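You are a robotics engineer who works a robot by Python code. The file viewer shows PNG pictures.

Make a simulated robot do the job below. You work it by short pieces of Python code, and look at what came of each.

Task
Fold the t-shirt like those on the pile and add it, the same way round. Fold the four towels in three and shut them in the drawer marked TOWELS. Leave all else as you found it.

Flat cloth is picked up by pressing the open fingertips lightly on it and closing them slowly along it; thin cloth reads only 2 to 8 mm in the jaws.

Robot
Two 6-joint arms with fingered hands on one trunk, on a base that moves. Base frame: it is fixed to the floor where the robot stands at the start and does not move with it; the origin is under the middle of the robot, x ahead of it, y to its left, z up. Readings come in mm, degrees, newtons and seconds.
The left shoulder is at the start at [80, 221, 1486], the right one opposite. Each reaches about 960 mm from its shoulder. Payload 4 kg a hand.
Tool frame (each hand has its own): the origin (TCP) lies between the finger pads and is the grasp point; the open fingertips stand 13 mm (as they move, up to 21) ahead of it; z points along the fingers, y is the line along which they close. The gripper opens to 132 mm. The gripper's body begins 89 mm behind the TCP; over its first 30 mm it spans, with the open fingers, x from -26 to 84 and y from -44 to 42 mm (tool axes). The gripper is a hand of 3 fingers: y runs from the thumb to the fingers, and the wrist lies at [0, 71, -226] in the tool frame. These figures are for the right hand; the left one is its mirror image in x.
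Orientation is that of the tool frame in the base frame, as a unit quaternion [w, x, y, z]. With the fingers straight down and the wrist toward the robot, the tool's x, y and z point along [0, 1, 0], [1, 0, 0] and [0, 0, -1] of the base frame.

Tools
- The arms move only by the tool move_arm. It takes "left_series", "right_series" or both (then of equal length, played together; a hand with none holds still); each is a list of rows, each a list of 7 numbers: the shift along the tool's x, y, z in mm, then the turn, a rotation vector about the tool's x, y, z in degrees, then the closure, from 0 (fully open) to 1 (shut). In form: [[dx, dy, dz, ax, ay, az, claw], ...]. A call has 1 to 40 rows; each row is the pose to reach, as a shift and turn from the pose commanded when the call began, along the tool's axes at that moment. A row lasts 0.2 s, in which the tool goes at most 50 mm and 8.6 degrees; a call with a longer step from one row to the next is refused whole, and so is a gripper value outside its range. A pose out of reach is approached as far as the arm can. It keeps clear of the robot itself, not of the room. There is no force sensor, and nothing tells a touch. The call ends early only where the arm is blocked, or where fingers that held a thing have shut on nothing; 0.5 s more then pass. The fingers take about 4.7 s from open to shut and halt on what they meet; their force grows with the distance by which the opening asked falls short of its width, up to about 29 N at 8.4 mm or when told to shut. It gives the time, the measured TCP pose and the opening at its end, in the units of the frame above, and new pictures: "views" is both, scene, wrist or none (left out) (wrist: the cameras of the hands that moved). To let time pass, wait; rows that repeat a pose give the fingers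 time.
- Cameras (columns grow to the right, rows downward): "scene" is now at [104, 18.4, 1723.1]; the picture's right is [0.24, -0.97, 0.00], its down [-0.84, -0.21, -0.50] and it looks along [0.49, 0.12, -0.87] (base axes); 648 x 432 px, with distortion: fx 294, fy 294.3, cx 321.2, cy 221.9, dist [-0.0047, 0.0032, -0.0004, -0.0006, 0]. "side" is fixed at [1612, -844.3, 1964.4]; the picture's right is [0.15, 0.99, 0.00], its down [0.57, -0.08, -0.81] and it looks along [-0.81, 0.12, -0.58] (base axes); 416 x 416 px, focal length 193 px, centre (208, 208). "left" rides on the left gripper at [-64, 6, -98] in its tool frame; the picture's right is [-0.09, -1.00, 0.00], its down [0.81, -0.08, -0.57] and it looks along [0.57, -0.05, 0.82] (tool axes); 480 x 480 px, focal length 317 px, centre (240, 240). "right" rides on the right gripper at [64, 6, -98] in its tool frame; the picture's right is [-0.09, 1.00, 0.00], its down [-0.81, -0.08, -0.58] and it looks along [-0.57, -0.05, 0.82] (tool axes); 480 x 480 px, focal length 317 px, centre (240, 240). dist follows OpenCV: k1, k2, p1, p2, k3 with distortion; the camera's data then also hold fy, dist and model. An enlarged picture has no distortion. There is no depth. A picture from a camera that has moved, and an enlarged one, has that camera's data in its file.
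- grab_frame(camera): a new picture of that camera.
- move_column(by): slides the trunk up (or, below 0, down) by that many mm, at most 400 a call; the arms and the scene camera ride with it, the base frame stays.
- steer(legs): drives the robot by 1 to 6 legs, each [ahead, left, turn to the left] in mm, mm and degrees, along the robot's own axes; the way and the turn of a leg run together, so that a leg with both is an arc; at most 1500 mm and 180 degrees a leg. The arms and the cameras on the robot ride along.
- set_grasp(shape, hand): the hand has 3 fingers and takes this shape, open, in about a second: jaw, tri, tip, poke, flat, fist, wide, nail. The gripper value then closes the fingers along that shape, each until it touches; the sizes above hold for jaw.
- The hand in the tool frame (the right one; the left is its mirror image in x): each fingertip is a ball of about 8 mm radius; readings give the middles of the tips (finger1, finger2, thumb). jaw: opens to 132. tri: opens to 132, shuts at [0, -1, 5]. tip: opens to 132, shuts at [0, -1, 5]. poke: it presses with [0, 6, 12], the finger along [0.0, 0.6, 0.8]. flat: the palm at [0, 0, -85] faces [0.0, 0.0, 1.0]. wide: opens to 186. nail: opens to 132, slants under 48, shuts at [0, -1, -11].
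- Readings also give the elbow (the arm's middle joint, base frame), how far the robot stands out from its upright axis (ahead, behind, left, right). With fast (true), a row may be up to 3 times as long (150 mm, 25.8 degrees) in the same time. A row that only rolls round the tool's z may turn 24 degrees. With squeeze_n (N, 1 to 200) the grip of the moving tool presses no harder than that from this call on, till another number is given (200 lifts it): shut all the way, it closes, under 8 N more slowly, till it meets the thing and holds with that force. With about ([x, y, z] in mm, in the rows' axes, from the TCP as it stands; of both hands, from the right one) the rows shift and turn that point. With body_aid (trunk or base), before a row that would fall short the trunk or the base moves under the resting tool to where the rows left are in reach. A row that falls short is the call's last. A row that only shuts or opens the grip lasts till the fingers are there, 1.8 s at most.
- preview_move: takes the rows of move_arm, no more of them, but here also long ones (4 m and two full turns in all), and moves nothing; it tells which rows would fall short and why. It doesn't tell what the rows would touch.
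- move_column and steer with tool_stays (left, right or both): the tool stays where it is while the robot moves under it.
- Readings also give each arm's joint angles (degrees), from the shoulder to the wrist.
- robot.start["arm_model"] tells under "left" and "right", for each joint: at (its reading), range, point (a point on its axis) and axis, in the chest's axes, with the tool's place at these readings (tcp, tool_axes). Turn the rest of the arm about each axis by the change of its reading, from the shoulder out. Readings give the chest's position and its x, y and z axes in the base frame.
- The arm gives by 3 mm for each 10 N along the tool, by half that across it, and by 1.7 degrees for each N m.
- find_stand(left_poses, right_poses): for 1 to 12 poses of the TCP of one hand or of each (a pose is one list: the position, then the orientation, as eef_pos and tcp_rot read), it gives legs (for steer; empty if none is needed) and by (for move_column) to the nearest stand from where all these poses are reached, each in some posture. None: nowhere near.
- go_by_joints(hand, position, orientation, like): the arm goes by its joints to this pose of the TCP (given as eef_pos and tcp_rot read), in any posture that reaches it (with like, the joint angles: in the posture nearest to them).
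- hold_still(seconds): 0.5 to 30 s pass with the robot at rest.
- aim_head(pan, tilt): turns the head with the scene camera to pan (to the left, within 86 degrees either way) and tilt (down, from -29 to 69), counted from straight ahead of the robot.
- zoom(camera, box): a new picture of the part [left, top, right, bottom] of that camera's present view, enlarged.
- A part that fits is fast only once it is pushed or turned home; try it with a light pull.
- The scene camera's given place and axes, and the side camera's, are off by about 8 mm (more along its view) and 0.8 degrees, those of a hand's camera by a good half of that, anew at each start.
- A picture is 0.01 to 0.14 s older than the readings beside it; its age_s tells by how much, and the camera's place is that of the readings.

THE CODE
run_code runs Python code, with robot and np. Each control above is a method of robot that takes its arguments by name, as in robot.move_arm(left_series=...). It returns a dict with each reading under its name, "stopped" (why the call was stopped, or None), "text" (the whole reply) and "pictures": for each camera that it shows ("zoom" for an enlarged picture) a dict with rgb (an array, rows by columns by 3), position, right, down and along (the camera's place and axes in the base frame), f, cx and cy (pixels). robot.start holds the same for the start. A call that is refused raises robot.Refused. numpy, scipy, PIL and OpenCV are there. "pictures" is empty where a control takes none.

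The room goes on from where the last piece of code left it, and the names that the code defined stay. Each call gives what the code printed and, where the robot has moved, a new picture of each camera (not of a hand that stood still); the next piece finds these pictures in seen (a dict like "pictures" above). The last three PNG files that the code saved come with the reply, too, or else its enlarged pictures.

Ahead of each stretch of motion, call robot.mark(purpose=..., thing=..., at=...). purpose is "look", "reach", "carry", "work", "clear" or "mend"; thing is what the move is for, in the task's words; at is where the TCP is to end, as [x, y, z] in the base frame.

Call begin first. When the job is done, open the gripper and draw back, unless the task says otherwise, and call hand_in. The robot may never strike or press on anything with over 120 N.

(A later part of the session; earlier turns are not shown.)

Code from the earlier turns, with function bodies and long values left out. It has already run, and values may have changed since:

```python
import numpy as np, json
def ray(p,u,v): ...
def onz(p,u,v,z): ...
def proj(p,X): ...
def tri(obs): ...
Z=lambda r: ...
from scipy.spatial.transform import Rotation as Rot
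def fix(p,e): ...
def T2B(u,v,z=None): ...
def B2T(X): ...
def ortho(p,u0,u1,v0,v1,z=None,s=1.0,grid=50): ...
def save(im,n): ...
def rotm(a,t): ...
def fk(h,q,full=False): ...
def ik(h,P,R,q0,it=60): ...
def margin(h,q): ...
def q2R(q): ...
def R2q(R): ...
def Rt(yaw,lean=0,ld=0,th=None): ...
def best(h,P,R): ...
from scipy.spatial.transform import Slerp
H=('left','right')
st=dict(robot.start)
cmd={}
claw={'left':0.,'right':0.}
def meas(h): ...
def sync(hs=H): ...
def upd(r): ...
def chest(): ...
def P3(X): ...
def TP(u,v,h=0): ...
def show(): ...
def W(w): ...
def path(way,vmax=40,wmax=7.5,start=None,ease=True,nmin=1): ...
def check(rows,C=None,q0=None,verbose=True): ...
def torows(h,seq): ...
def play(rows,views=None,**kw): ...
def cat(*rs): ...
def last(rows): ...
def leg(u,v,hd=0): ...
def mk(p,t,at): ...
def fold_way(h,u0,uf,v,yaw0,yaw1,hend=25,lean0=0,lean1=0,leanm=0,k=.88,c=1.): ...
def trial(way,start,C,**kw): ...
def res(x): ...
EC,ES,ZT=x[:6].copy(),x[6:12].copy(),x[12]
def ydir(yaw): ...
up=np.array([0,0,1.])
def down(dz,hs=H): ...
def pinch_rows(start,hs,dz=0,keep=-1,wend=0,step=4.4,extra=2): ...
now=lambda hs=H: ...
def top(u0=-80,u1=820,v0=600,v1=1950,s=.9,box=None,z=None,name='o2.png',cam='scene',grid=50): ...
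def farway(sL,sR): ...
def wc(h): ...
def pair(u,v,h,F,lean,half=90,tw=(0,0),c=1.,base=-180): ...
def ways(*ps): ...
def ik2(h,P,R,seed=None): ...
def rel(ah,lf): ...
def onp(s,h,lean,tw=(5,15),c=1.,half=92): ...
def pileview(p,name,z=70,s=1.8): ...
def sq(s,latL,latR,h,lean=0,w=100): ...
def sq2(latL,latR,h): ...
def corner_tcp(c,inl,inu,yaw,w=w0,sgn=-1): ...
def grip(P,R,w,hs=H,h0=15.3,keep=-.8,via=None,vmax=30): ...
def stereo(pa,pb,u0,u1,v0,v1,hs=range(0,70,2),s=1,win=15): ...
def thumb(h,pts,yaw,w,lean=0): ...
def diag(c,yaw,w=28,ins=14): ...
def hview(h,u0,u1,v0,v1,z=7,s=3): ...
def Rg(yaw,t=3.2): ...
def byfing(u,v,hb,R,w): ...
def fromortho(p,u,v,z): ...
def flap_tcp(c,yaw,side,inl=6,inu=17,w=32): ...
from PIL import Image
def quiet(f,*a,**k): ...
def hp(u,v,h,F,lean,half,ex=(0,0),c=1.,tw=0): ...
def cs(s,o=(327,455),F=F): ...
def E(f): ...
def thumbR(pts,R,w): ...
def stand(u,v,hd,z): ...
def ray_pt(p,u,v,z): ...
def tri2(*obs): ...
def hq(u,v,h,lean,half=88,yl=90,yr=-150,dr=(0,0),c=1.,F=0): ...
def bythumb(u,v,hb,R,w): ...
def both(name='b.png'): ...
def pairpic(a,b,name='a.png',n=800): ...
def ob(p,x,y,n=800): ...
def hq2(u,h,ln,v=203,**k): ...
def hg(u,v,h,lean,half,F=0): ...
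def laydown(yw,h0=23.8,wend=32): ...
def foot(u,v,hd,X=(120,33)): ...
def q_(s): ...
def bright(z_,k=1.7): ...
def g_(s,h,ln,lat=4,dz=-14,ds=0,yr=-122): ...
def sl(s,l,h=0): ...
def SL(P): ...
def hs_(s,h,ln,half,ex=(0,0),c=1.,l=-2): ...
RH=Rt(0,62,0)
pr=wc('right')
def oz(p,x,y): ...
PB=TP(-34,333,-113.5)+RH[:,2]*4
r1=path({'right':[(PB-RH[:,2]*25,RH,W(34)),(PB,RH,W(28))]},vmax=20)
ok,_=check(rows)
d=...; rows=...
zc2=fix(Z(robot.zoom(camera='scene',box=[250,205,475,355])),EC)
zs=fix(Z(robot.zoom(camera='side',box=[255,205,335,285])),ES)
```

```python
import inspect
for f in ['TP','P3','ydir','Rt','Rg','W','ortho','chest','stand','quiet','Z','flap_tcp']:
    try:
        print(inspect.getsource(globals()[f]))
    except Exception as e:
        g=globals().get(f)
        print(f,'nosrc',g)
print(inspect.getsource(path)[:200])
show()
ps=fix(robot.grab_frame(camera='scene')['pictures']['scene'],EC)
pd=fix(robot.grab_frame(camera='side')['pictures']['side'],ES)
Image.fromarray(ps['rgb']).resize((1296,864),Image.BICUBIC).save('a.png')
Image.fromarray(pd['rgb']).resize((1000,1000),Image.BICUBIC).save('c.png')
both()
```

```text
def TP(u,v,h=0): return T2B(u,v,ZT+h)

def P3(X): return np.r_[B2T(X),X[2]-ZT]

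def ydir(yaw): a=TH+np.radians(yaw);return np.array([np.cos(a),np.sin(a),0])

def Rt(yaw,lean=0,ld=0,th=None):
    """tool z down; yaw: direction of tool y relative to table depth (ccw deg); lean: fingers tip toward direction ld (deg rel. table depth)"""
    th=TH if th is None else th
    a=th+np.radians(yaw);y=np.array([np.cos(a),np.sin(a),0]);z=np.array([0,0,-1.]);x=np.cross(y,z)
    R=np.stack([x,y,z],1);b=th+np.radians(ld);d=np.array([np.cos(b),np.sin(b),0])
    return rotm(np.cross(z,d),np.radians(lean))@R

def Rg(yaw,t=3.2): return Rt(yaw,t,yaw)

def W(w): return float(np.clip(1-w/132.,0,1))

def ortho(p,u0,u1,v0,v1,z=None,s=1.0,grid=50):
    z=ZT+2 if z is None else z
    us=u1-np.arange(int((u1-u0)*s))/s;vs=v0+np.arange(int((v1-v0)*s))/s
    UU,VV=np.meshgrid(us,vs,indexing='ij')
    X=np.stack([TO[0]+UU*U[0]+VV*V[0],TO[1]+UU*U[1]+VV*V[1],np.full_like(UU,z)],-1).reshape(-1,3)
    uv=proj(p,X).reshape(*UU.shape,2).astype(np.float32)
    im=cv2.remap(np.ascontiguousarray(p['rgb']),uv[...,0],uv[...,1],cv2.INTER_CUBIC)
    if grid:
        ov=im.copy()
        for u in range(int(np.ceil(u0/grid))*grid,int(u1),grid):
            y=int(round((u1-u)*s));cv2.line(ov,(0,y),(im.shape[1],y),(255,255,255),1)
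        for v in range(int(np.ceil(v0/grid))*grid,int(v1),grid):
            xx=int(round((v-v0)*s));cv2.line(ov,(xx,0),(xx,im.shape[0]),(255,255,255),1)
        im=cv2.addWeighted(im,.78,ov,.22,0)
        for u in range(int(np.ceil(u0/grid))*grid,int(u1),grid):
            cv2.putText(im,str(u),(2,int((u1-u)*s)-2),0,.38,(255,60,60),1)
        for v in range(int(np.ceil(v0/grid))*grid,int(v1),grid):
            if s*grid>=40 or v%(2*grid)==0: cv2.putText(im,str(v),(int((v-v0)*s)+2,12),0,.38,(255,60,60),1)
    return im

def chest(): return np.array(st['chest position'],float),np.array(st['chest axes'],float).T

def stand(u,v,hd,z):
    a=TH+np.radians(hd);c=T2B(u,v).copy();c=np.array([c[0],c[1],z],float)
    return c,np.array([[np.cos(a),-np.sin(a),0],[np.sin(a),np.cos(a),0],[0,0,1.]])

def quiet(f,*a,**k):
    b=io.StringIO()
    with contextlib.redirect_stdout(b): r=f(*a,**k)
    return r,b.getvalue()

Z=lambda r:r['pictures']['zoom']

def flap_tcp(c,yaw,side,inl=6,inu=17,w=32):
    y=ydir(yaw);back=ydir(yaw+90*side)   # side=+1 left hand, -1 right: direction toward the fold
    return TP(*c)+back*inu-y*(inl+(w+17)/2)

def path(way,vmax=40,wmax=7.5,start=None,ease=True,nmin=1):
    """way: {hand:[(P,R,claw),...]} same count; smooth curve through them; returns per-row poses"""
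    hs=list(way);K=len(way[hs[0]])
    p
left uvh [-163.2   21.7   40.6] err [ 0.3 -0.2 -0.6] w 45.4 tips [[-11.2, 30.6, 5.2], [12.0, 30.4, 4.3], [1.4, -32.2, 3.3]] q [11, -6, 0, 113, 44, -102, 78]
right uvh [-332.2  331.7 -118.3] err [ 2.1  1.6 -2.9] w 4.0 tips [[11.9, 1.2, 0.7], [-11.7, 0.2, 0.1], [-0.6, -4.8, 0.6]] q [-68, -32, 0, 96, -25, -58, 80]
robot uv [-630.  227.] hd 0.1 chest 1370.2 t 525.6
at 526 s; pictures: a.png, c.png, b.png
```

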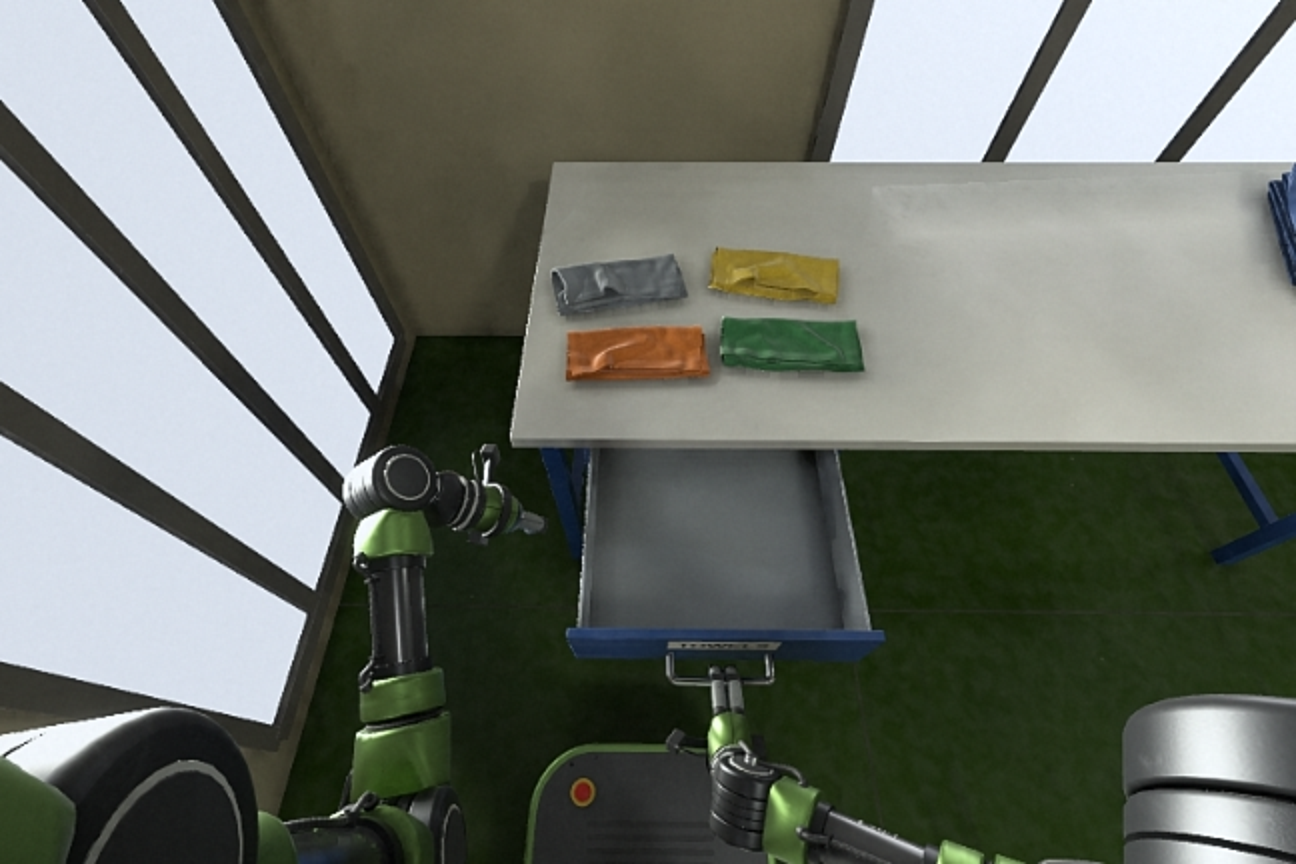

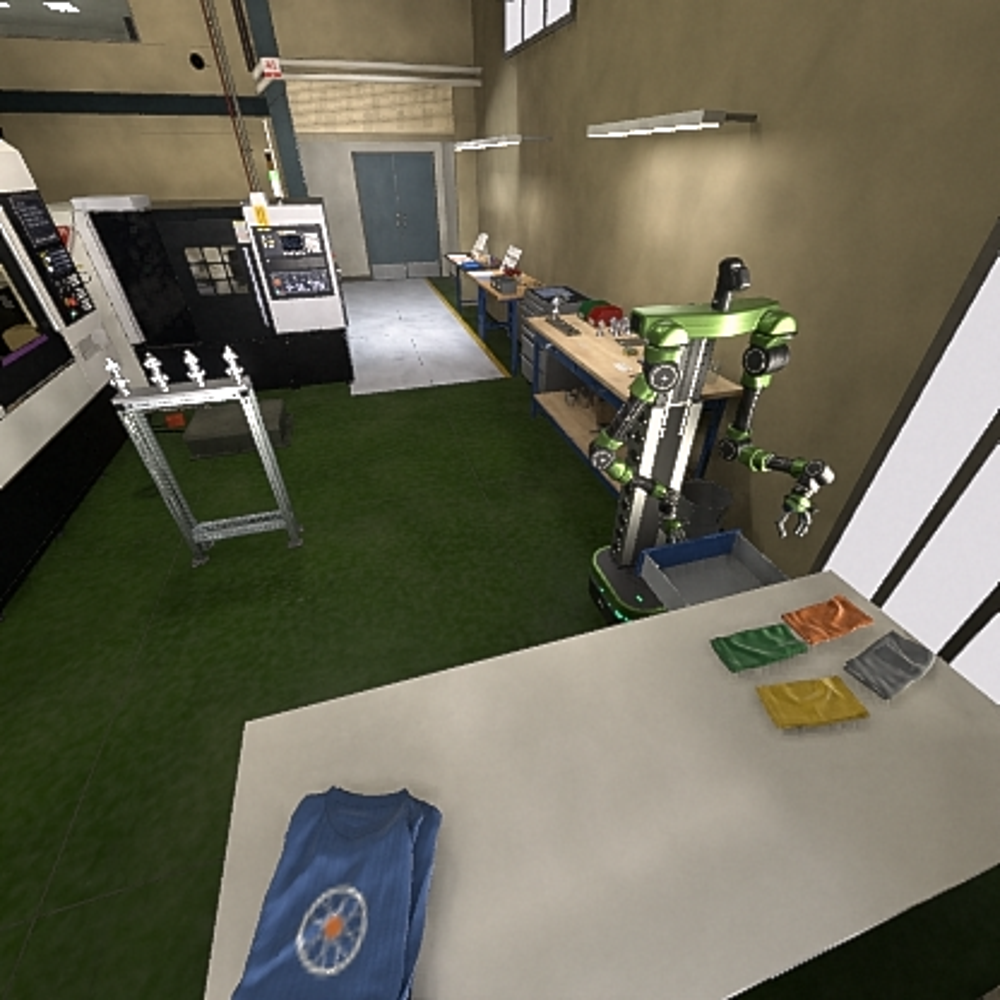

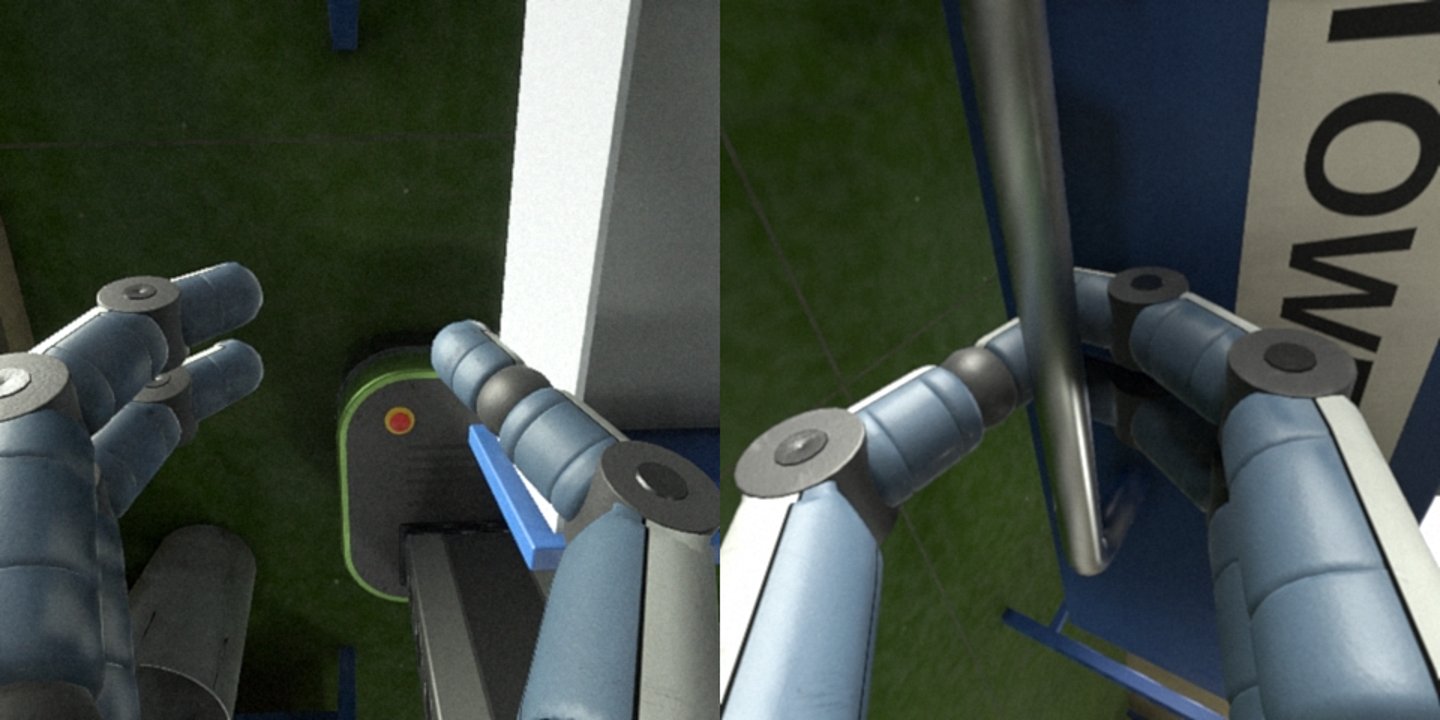

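```python
zc3=fix(Z(robot.zoom(camera='scene',box=[270,190,460,380])),EC)
zs3=fix(Z(robot.zoom(camera='side',box=[262,205,332,275])),ES)
pairpic(zc3,zs3,'a.png',900)
print(zc3['rgb'].shape,zs3['rgb'].shape)
```

```text
(436, 648, 3) (416, 416, 3)
at 526 s; pictures: a.png
```

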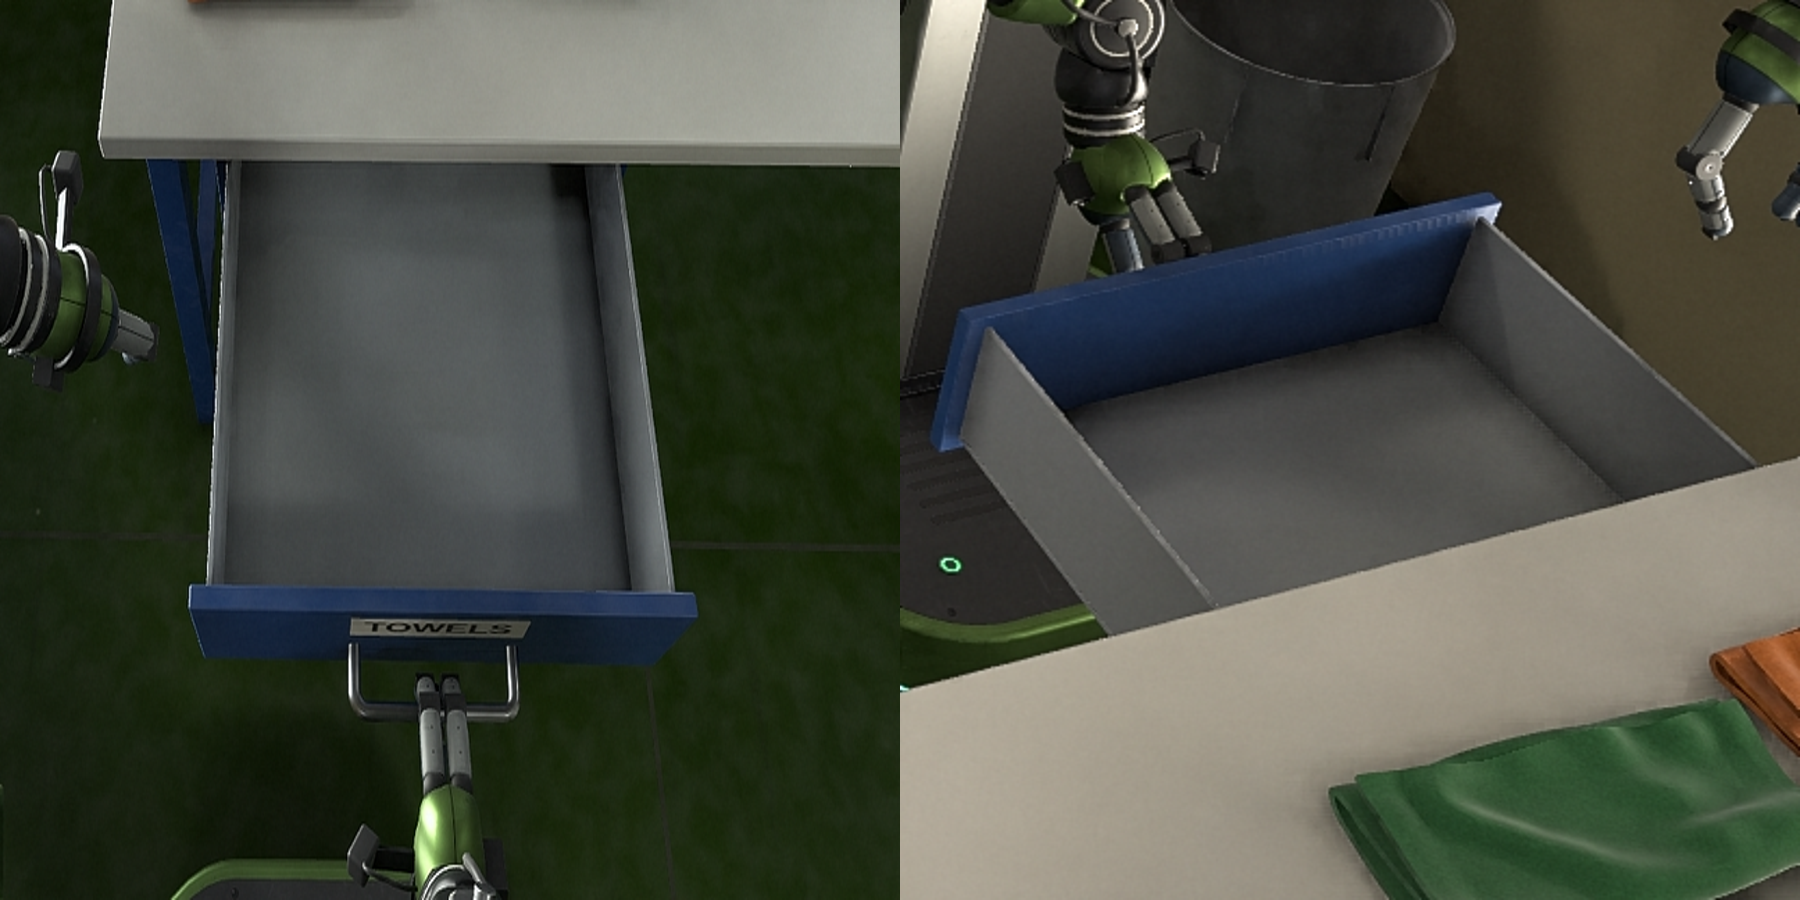

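```python
print('L top',tri2(ob(zc3,209,585,900),ob(zs3,584,219,900)))
print('R top',tri2(ob(zc3,673,591,900),ob(zs3,89,327,900)))
print('front top L inner',tri2(ob(zc3,191,585,900),ob(zs3,601,203,900)))
print('front top R inner',tri2(ob(zc3,693,593,900),ob(zs3,72,322,900)))
def rayuvh(o):
    p,x,y=o;d=np.array(p['along'])+np.array(p['right'])*(x-p['cx'])/p['f']+np.array(p['down'])*(y-p['cy'])/p.get('fy',p['f'])
    a=P3(np.array(p['position'],float));b=P3(np.array(p['position'])+d*1000);return a,b-a
def hit(o,ax,val):
    a,d=rayuvh(o);return (a+d*(val-a[ax])/d[ax]).round(1)
for h_ in (-135,-140,-145,-150,-155,-160):
    print(h_,'side Lcorner',hit(ob(zs3,540,320,900),2,h_),'side Ledge',hit(ob(zs3,720,497,900),2,h_),'side front',hit(ob(zs3,170,412,900),2,h_),'| scene L',hit(ob(zc3,225,583,900),2,h_),hit(ob(zc3,240,165,900),2,h_),'R',hit(ob(zc3,630,590,900),2,h_),hit(ob(zc3,586,167,900),2,h_))
```

```text
L top (array([-287.6,  124.1,  -40. ]), [0.2, 0.2])
R top (array([-290.3,  539.5,  -38.2]), [1.6, 1.6])
front top L inner (array([-290.4,  109.5,  -30.4]), [0.1, 0.1])
front top R inner (array([-292.7,  553.8,  -31.3]), [0.9, 0.9])
-135 side Lcorner [-283.3  134.1 -135. ] side Ledge [ -91.2  137.5 -135. ] side front [-280.6  460.1 -135. ] | scene L [-261.1  129.2 -135. ] [  68.6  128.4 -135. ] R [-263.3  531.9 -135. ] [  68.2  537.6 -135. ]
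-140 side Lcorner [-287.4  129.1 -140. ] side Ledge [ -94.6  132.5 -140. ] side front [-284.8  456.3 -140. ] | scene L [-259.8  128.7 -140. ] [  71.7  127.9 -140. ] R [-262.   533.5 -140. ] [  71.3  539.2 -140. ]
-145 side Lcorner [-291.6  124.  -145. ] side Ledge [ -98.   127.4 -145. ] side front [-288.9  452.5 -145. ] | scene L [-258.5  128.2 -145. ] [  74.8  127.4 -145. ] R [-260.7  535.1 -145. ] [  74.4  540.9 -145. ]
-150 side Lcorner [-295.8  119.  -150. ] side Ledge [-101.4  122.4 -150. ] side front [-293.1  448.7 -150. ] | scene L [-257.1  127.7 -150. ] [  77.9  126.9 -150. ] R [-259.4  536.8 -150. ] [  77.4  542.6 -150. ]
-155 side Lcorner [-299.9  113.9 -155. ] side Ledge [-104.8  117.4 -155. ] side front [-297.2  444.9 -155. ] | scene L [-255.8  127.2 -155. ] [  80.9  126.4 -155. ] R [-258.   538.4 -155. ] [  80.5  544.2 -155. ]
-160 side Lcorner [-304.1  108.9 -160. ] side Ledge [-108.3  112.3 -160. ] side front [-301.4  441.1 -160. ] | scene L [-254.5  126.7 -160. ] [  84.   125.9 -160. ] R [-256.7  540.  -160. ] [  83.6  545.9 -160. ]
at 526 s; pictures: none, as the robot has not moved
```

```python
p_=top(60,520,0,680,s=2,z=ZT+14,name='a.png')
p2_=top(60,520,0,680,s=2,z=ZT+14,name='c.png',cam='side')
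for ru in (-470,-490):
  for cz in (1370,1320):
    C=stand(ru,333,0,cz);print('---',ru,cz)
    for (u,v,F) in ((185,201,2),(203,477,-2)):
        s0=hp(u-20,v,90,F,4,100,c=W(50))
        w=ways(hp(u,v,22,F,0,100,c=W(50)),hp(u-10,v,100,F,3,100),hp(-110,333,90,0,8,100),hp(-100,333,-115,0,0,100))
        r,o=quiet(trial,w,s0,C);print(u,v,r[0]);print('\n'.join(o.split('\n')[2:5]))
```

```text
--- -470 1370
185 201 True
left n 32 bad [] margin 8 dq 9 elbow h 197 end q [-10, -11, 0, 93, 41, -77, 92]
right n 32 bad [] margin 16 dq 11 elbow h 196 end q [-10, -11, 0, 93, 40, -77, 92]
arm-arm 200
203 477 True
left n 33 bad [] margin 16 dq 15 elbow h 197 end q [-10, -11, 0, 93, 41, -77, 92]
right n 33 bad [] margin 8 dq 10 elbow h 196 end q [-10, -11, 0, 93, 40, -77, 92]
arm-arm 200
--- -470 1320
185 201 True
left n 32 bad [] margin 2 dq 8 elbow h 146 end q [-10, -13, 0, 102, 40, -84, 97]
right n 32 bad [] margin 10 dq 10 elbow h 146 end q [-10, -13, 0, 103, 40, -84, 98]
arm-arm 200
203 477 True
left n 33 bad [] margin 10 dq 10 elbow h 146 end q [-10, -13, 0, 102, 40, -84, 97]
right n 33 bad [] margin 2 dq 9 elbow h 146 end q [-10, -13, 0, 103, 40, -84, 98]
arm-arm 200
--- -490 1370
185 201 True
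left n 32 bad [] margin 9 dq 10 elbow h 196 end q [-9, -8, 0, 90, 41, -78, 92]
right n 32 bad [] margin 16 dq 15 elbow h 196 end q [-9, -8, 0, 90, 40, -78, 92]
arm-arm 200
203 477 False
left n 33 bad [(2, 6), (3, 7), (4, 3)] margin 0 dq 35 elbow h 196 end q [-9, -8, 0, 90, 41, -78, 92]
right n 33 bad [] margin 9 dq 12 elbow h 196 end q [-9, -8, 0, 90, 40, -78, 92]
arm-arm 200
--- -490 1320
185 201 True
left n 32 bad [] margin 3 dq 9 elbow h 146 end q [-9, -10, 0, 100, 40, -84, 97]
right n 32 bad [] margin 9 dq 10 elbow h 146 end q [-9, -10, 0, 100, 40, -84, 97]
arm-arm 200
203 477 True
left n 33 bad [] margin 9 dq 13 elbow h 146 end q [-9, -10, 0, 100, 40, -84, 97]
right n 33 bad [] margin 3 dq 9 elbow h 146 end q [-9, -10, 0, 100, 40, -84, 97]
arm-arm 200
at 526 s; pictures: a.png, c.png
```

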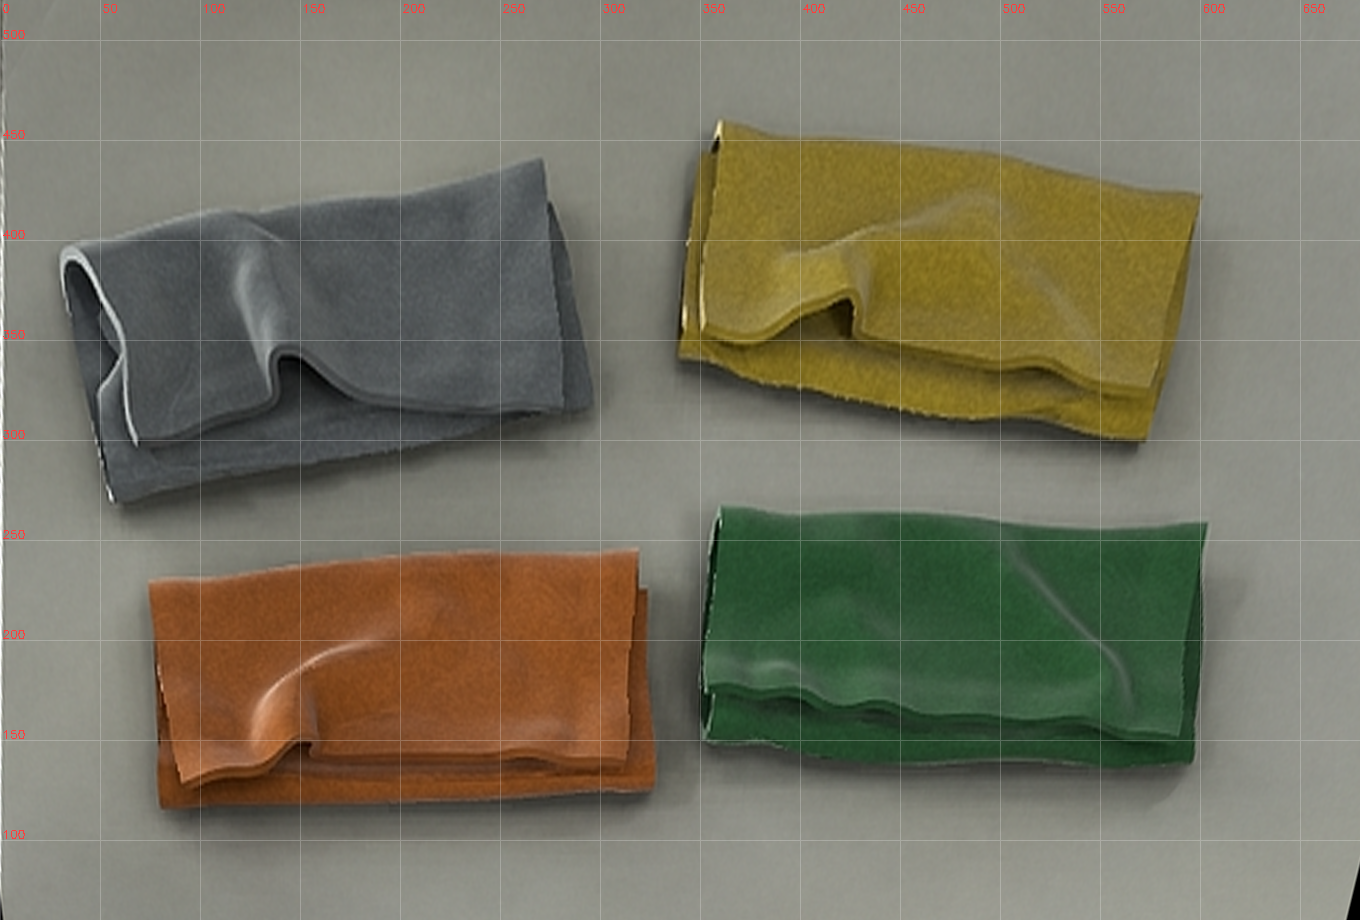

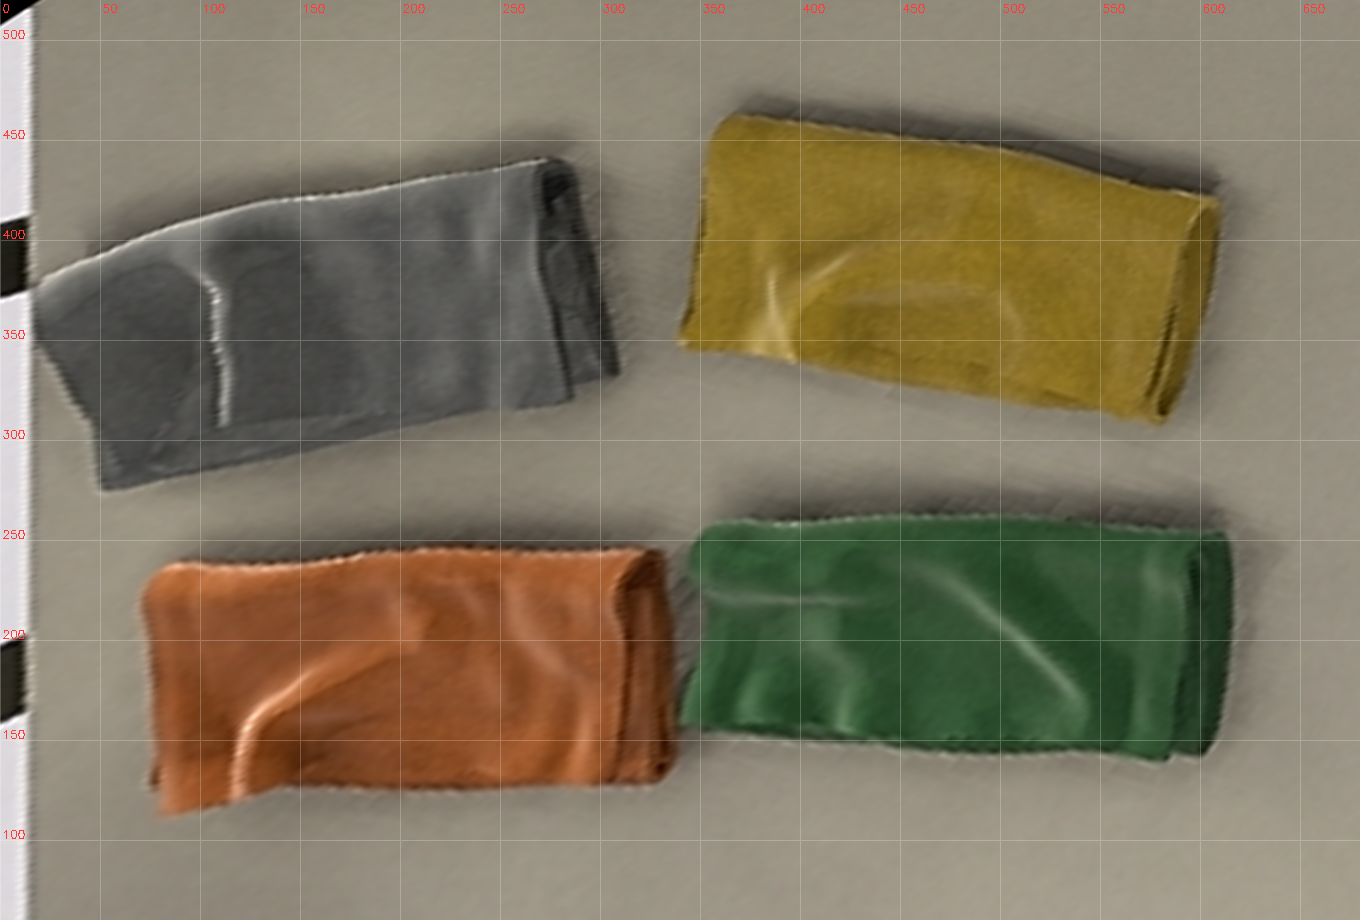

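```python
du,dv=165,106
pre=hp(160-du,199-dv,95,2,4,76,c=W(58))
Pr,Rr=cmd['right']
r0={'right':[(Pr,Rr,W(14)),(Pr,Rr,W(24)),(Pr-Rr[:,2]*4,Rr,W(32)),(Pr-Rr[:,2]*14,Rr,W(36))]}
r0['left']=[now()['left']]*4
L0=now()['left']
sl=Slerp([0,1],Rot.from_matrix([Rr,pre['right'][1]]))
sll=Slerp([0,1],Rot.from_matrix([L0[1],pre['left'][1]]))
mixL=lambda f:(L0[0]+(pre['left'][0]-L0[0])*f+up*30*np.sin(np.pi*f)*.5,sll(f).as_matrix(),L0[2]+(W(58)-L0[2])*f)
way={'right':[(Pr-Rr[:,2]*42+up*6,Rr,W(40)),(TP(-352,330,10),sl(.15).as_matrix(),W(46)),(TP(-220,270,90),sl(.55).as_matrix(),W(54)),pre['right']],
     'left':[mixL(.05),mixL(.25),mixL(.6),pre['left']]}
r1=path(way,start=last(r0))
rows=cat(r0,r1)
ok,_=check(rows)
print([P3(a[0]).round(0).tolist() for a in rows['right']])
print(foot(-465,333,0))
```

```text
right n 21 bad [] margin 12 dq 10 elbow h 196 end q [-21, 32, 0, 71, 36, -86, 111]
left n 21 bad [] margin 9 dq 3 elbow h 196 end q [7, 25, 0, 84, 42, -104, 96]
arm-arm 152
[[-334.0, 333.0, -115.0], [-334.0, 333.0, -115.0], [-338.0, 333.0, -114.0], [-347.0, 333.0, -109.0], [-360.0, 333.0, -102.0], [-371.0, 333.0, -80.0], [-365.0, 332.0, -38.0], [-355.0, 331.0, 2.0], [-343.0, 327.0, 25.0], [-324.0, 320.0, 46.0], [-300.0, 308.0, 63.0], [-273.0, 295.0, 77.0], [-244.0, 281.0, 86.0], [-216.0, 268.0, 90.0], [-186.0, 254.0, 92.0], [-154.0, 240.0, 93.0], [-120.0, 224.0, 94.0], [-84.0, 207.0, 94.0], [-46.0, 189.0, 95.0], [-15.0, 175.0, 95.0], [-2.0, 169.0, 95.0]]
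317.97830996523095
at 526 s; pictures: none, as the robot has not moved
```

```python
mk('clear','drawer marked TOWELS',pre['right'][0])
play(rows)
mk('reach','orange towel',hp(160,199,95,2,4,76)['right'][0])
upd(robot.steer(legs=[leg(-465,333,0)]));sync()
show()
both()
```

```text
left uvh [157.6 124.5  94.4] err [0. 0. 0.] w 57.2 tips [[-11.5, 36.6, 5.3], [12.0, 36.3, 5.3], [0.1, -38.5, 3.2]] q [6, 24, 0, 85, 42, -104, 96]
right uvh [162.5 275.9  94.2] err [0. 0. 0.] w 57.6 tips [[11.5, 36.8, 5.0], [-12.0, 36.6, 5.2], [0.5, -38.1, 4.1]] q [-22, 31, 0, 73, 36, -86, 111]
robot uv [-461.  332.] hd -0.2 chest 1370.3 t 534.7
at 535 s; pictures: scene, right, left, side, b.png
```

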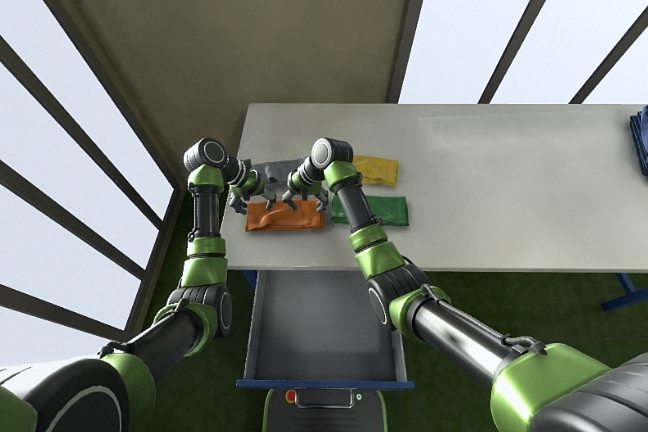

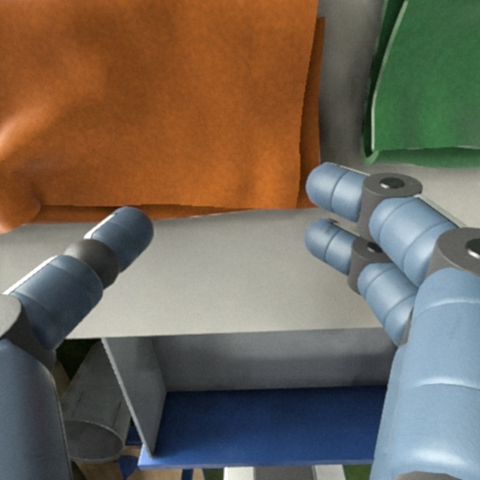

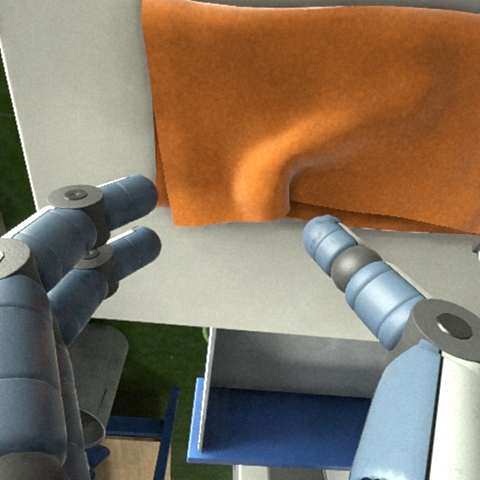

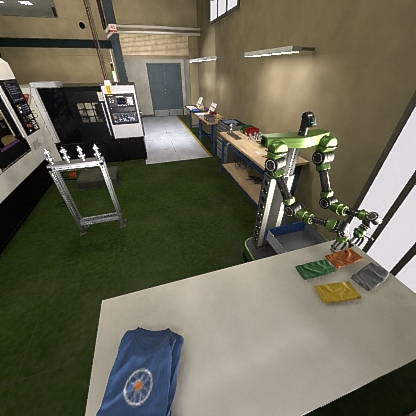

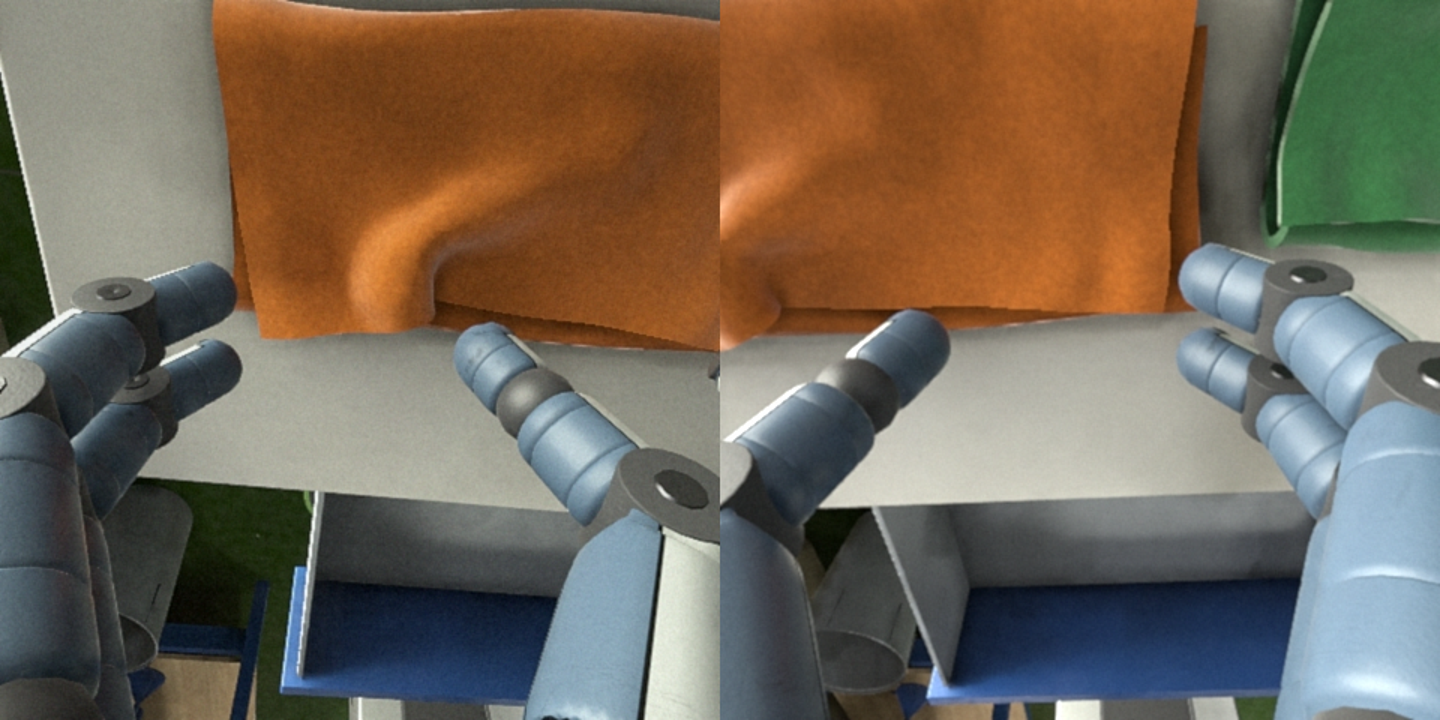

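```python
pl,pr=wc('left'),wc('right')
save(np.hstack([hview('left',100,270,50,200,z=16,s=4),hview('right',100,270,200,380,z=16,s=4)]),'a.png')
# floor corner (front-left) seen by both hand cams
print('floor corner',tri2(ob(pl,312,580,720),ob(pr,969-720,587,720),ob(zs3,540,320,900)))
print('wall top',tri2(ob(pl,302,677,720),ob(pr,950-720,684,720),ob(zs3,584,219,900)))
```

```text
floor corner (array([-289.6,  123.8, -143.5]), [2.9, 4.3, 1.8])
wall top (array([-286.7,  124. ,  -38.7]), [0.8, 1.6, 0.9])
at 535 s; pictures: a.png
```

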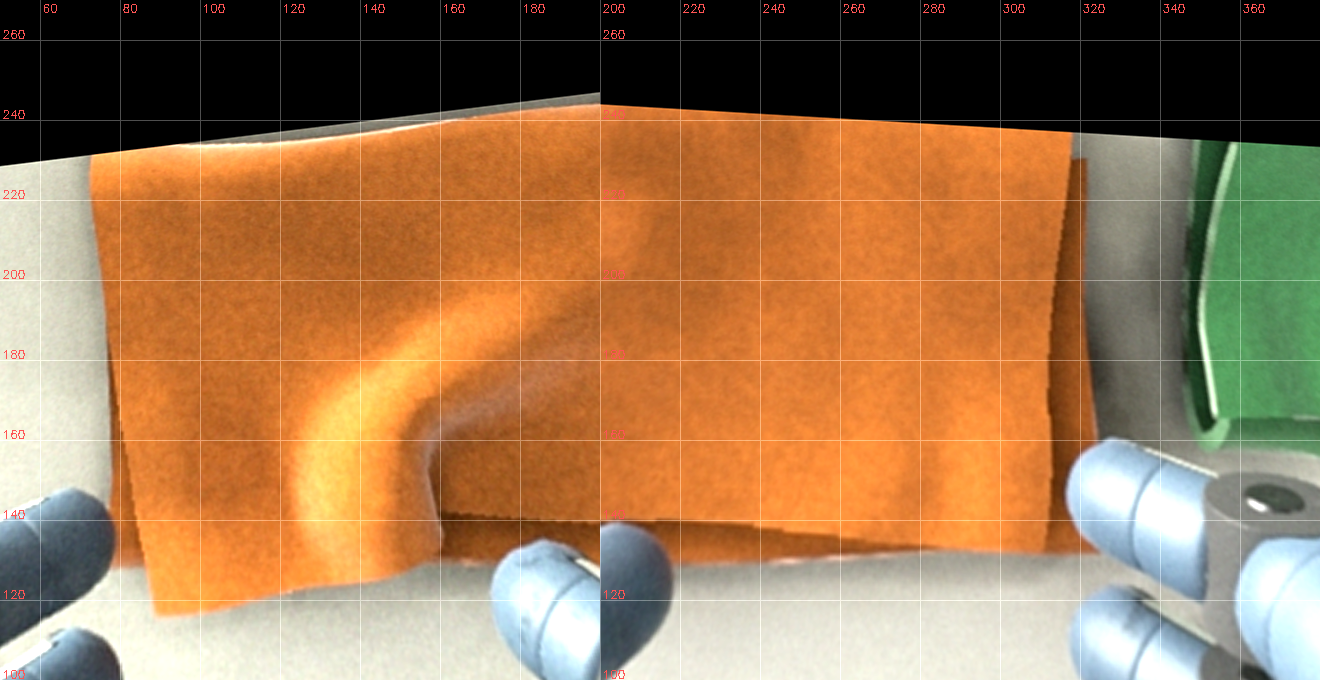

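```python
def pinch3(start,keep=-.85,wstop=18,step=4,dz=0):
    out={}
    for h in H:
        P,R,c=start[h];w=(1-c)*132;yv=R[:,1].copy();yv[2]=0;seq=[]
        ws=list(np.arange(w-step,wstop-4,-step))+[9,4,0,0]
        for i,wi in enumerate(ws):
            seq.append((P+keep*yv*(w-max(wi,wstop))/2+up*dz*min(1,(i+1)/3),R,W(wi)))
        out[h]=seq
    return out
def pickposes(fl,fr,F,w=58,h=23.8,t=2,lean=0):
    """fl, fr: (u,v) where the fingers' balls land"""
    out={}
    for hnd,f,yw in (('left',fl,F+90),('right',fr,F-90)):
        R=rotm(np.cross([0,0,-1.],ydir(F)),np.radians(lean))@Rg(yw,t)
        out[hnd]=(TP(*f,h)-ydir(yw)*(w+17)/2,R,W(w))
    return out
def shifted(p,d,c=None): return {h:(p[h][0]+d,p[h][1],p[h][2] if c is None else c) for h in p}
G=pickposes((180,84.5),(186,305),1.5)
r1=path(ways(shifted(G,up*22),G),vmax=25)
r2=pinch3(last(r1))
E=last(r2)
r3=path(ways(shifted(E,up*45)),start=E,vmax=14)
ok,_=check(cat(r1,r2,r3))
if ok:
    mk('reach','orange towel',E['right'][0])
    play(cat(r1,r2));show()
    both('c.png')
```

```text
left n 27 bad [] margin 12 dq 6 elbow h 250 end q [4, 30, 0, 71, 39, -100, 95]
right n 27 bad [] margin 30 dq 7 elbow h 278 end q [-23, 41, 0, 52, 36, -80, 109]
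arm-arm 105
left uvh [181.2 138.5  25.3] err [-0.2  0.4  1.5] w 11.9 tips [[-11.8, 10.7, 4.1], [11.9, 11.2, 4.0], [0.4, -8.4, 1.2]] q [4, 29, 0, 66, 38, -95, 91]
right uvh [185.3 250.9  25. ] err [ 0.8 -0.2  1.2] w 14.0 tips [[12.0, 12.1, 4.3], [-12.2, 12.3, 4.0], [0.0, -9.7, 1.3]] q [-23, 42, 0, 44, 37, -73, 104]
robot uv [-461.  332.] hd -0.2 chest 1370.3 t 539.5
at 540 s; pictures: scene, right, left, side, c.png
```

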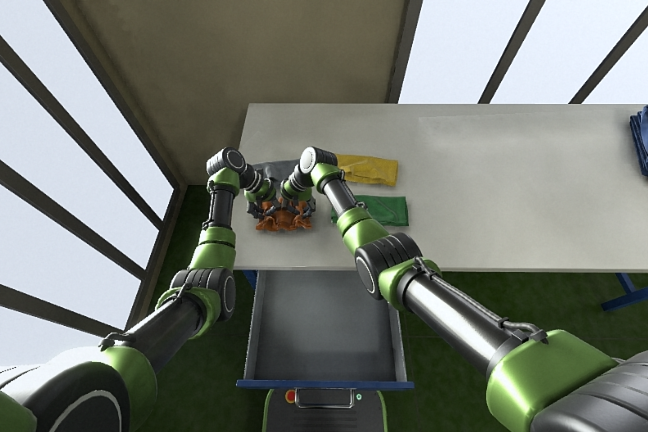

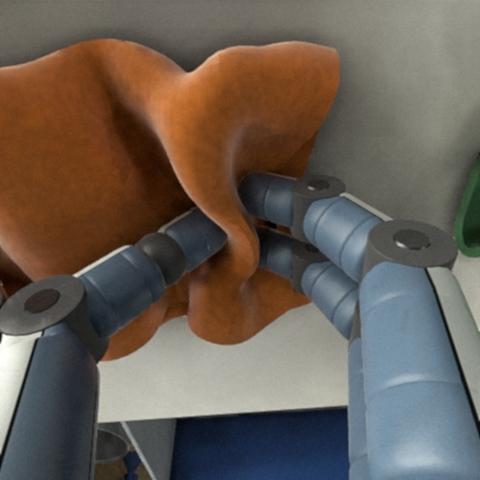

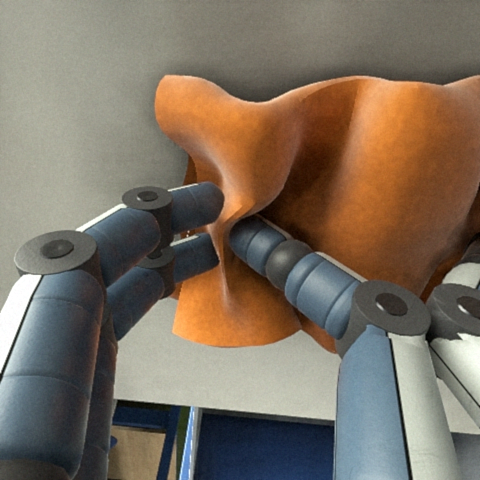

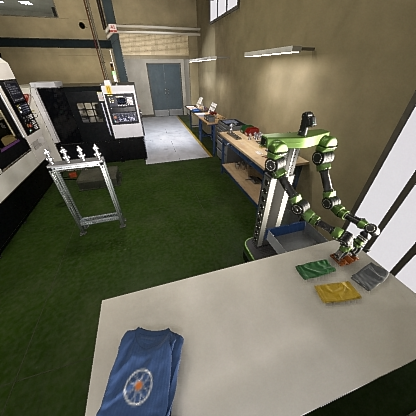

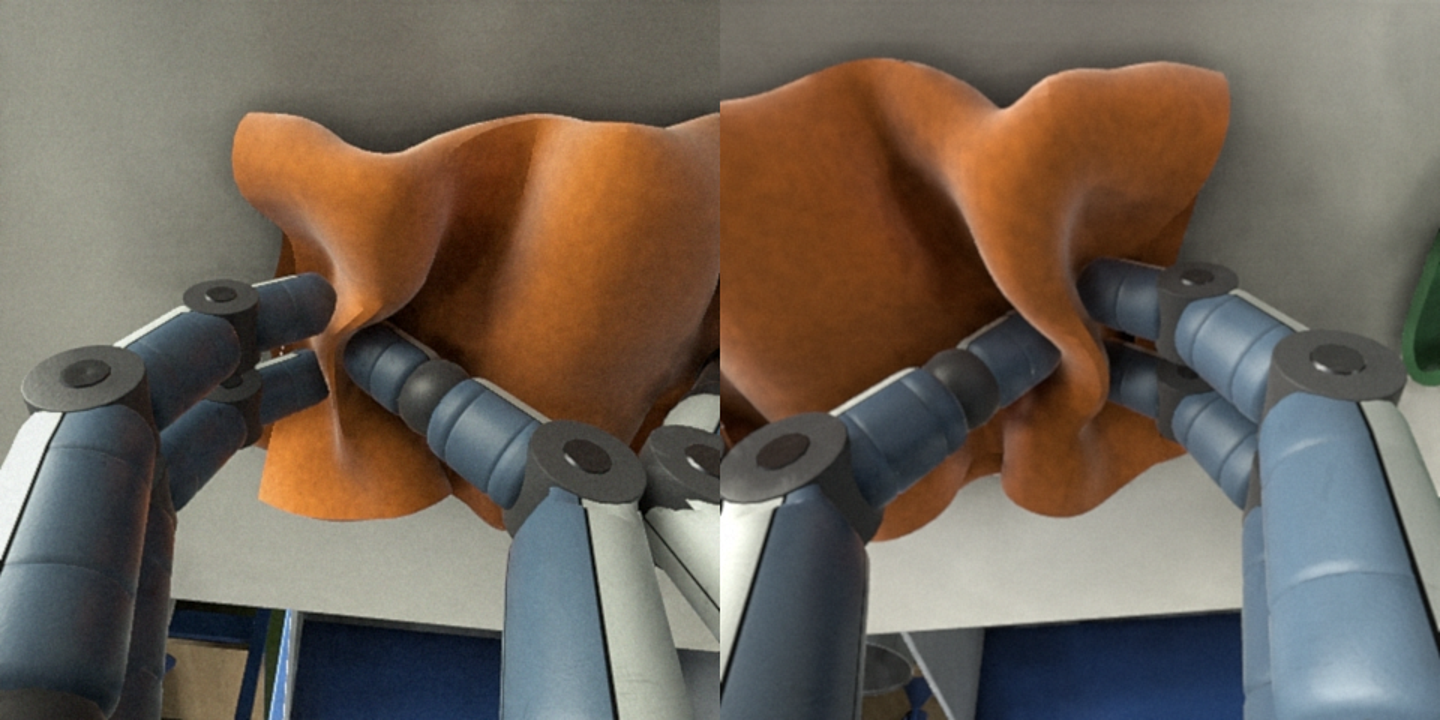

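```python
show()
print(P3(cmd['left'][0]),P3(cmd['right'][0]),claw)
za=fix(Z(robot.zoom(camera='scene',box=[240,180,330,240])),EC)
zb=fix(Z(robot.zoom(camera='side',box=[322,235,368,281])),ES)
Image.fromarray(np.hstack([np.array(Image.fromarray(za['rgb']).resize((1080,720))),np.array(Image.fromarray(zb['rgb']).resize((720,720)))])).save('a.png')
```

```text
left uvh [181.2 138.5  25.3] err [-0.2  0.4  1.5] w 11.9 tips [[-11.8, 10.7, 4.1], [11.9, 11.2, 4.0], [0.4, -8.4, 1.2]] q [4, 29, 0, 66, 38, -95, 91]
right uvh [185.3 250.9  25. ] err [ 0.8 -0.2  1.2] w 14.0 tips [[12.0, 12.1, 4.3], [-12.2, 12.3, 4.0], [0.0, -9.7, 1.3]] q [-23, 42, 0, 44, 37, -73, 104]
robot uv [-461.  332.] hd -0.2 chest 1370.3 t 539.5
[181.426 138.971  23.8  ] [184.574 250.529  23.8  ] {'left': 1.0, 'right': 1.0}
at 540 s; pictures: a.png
```

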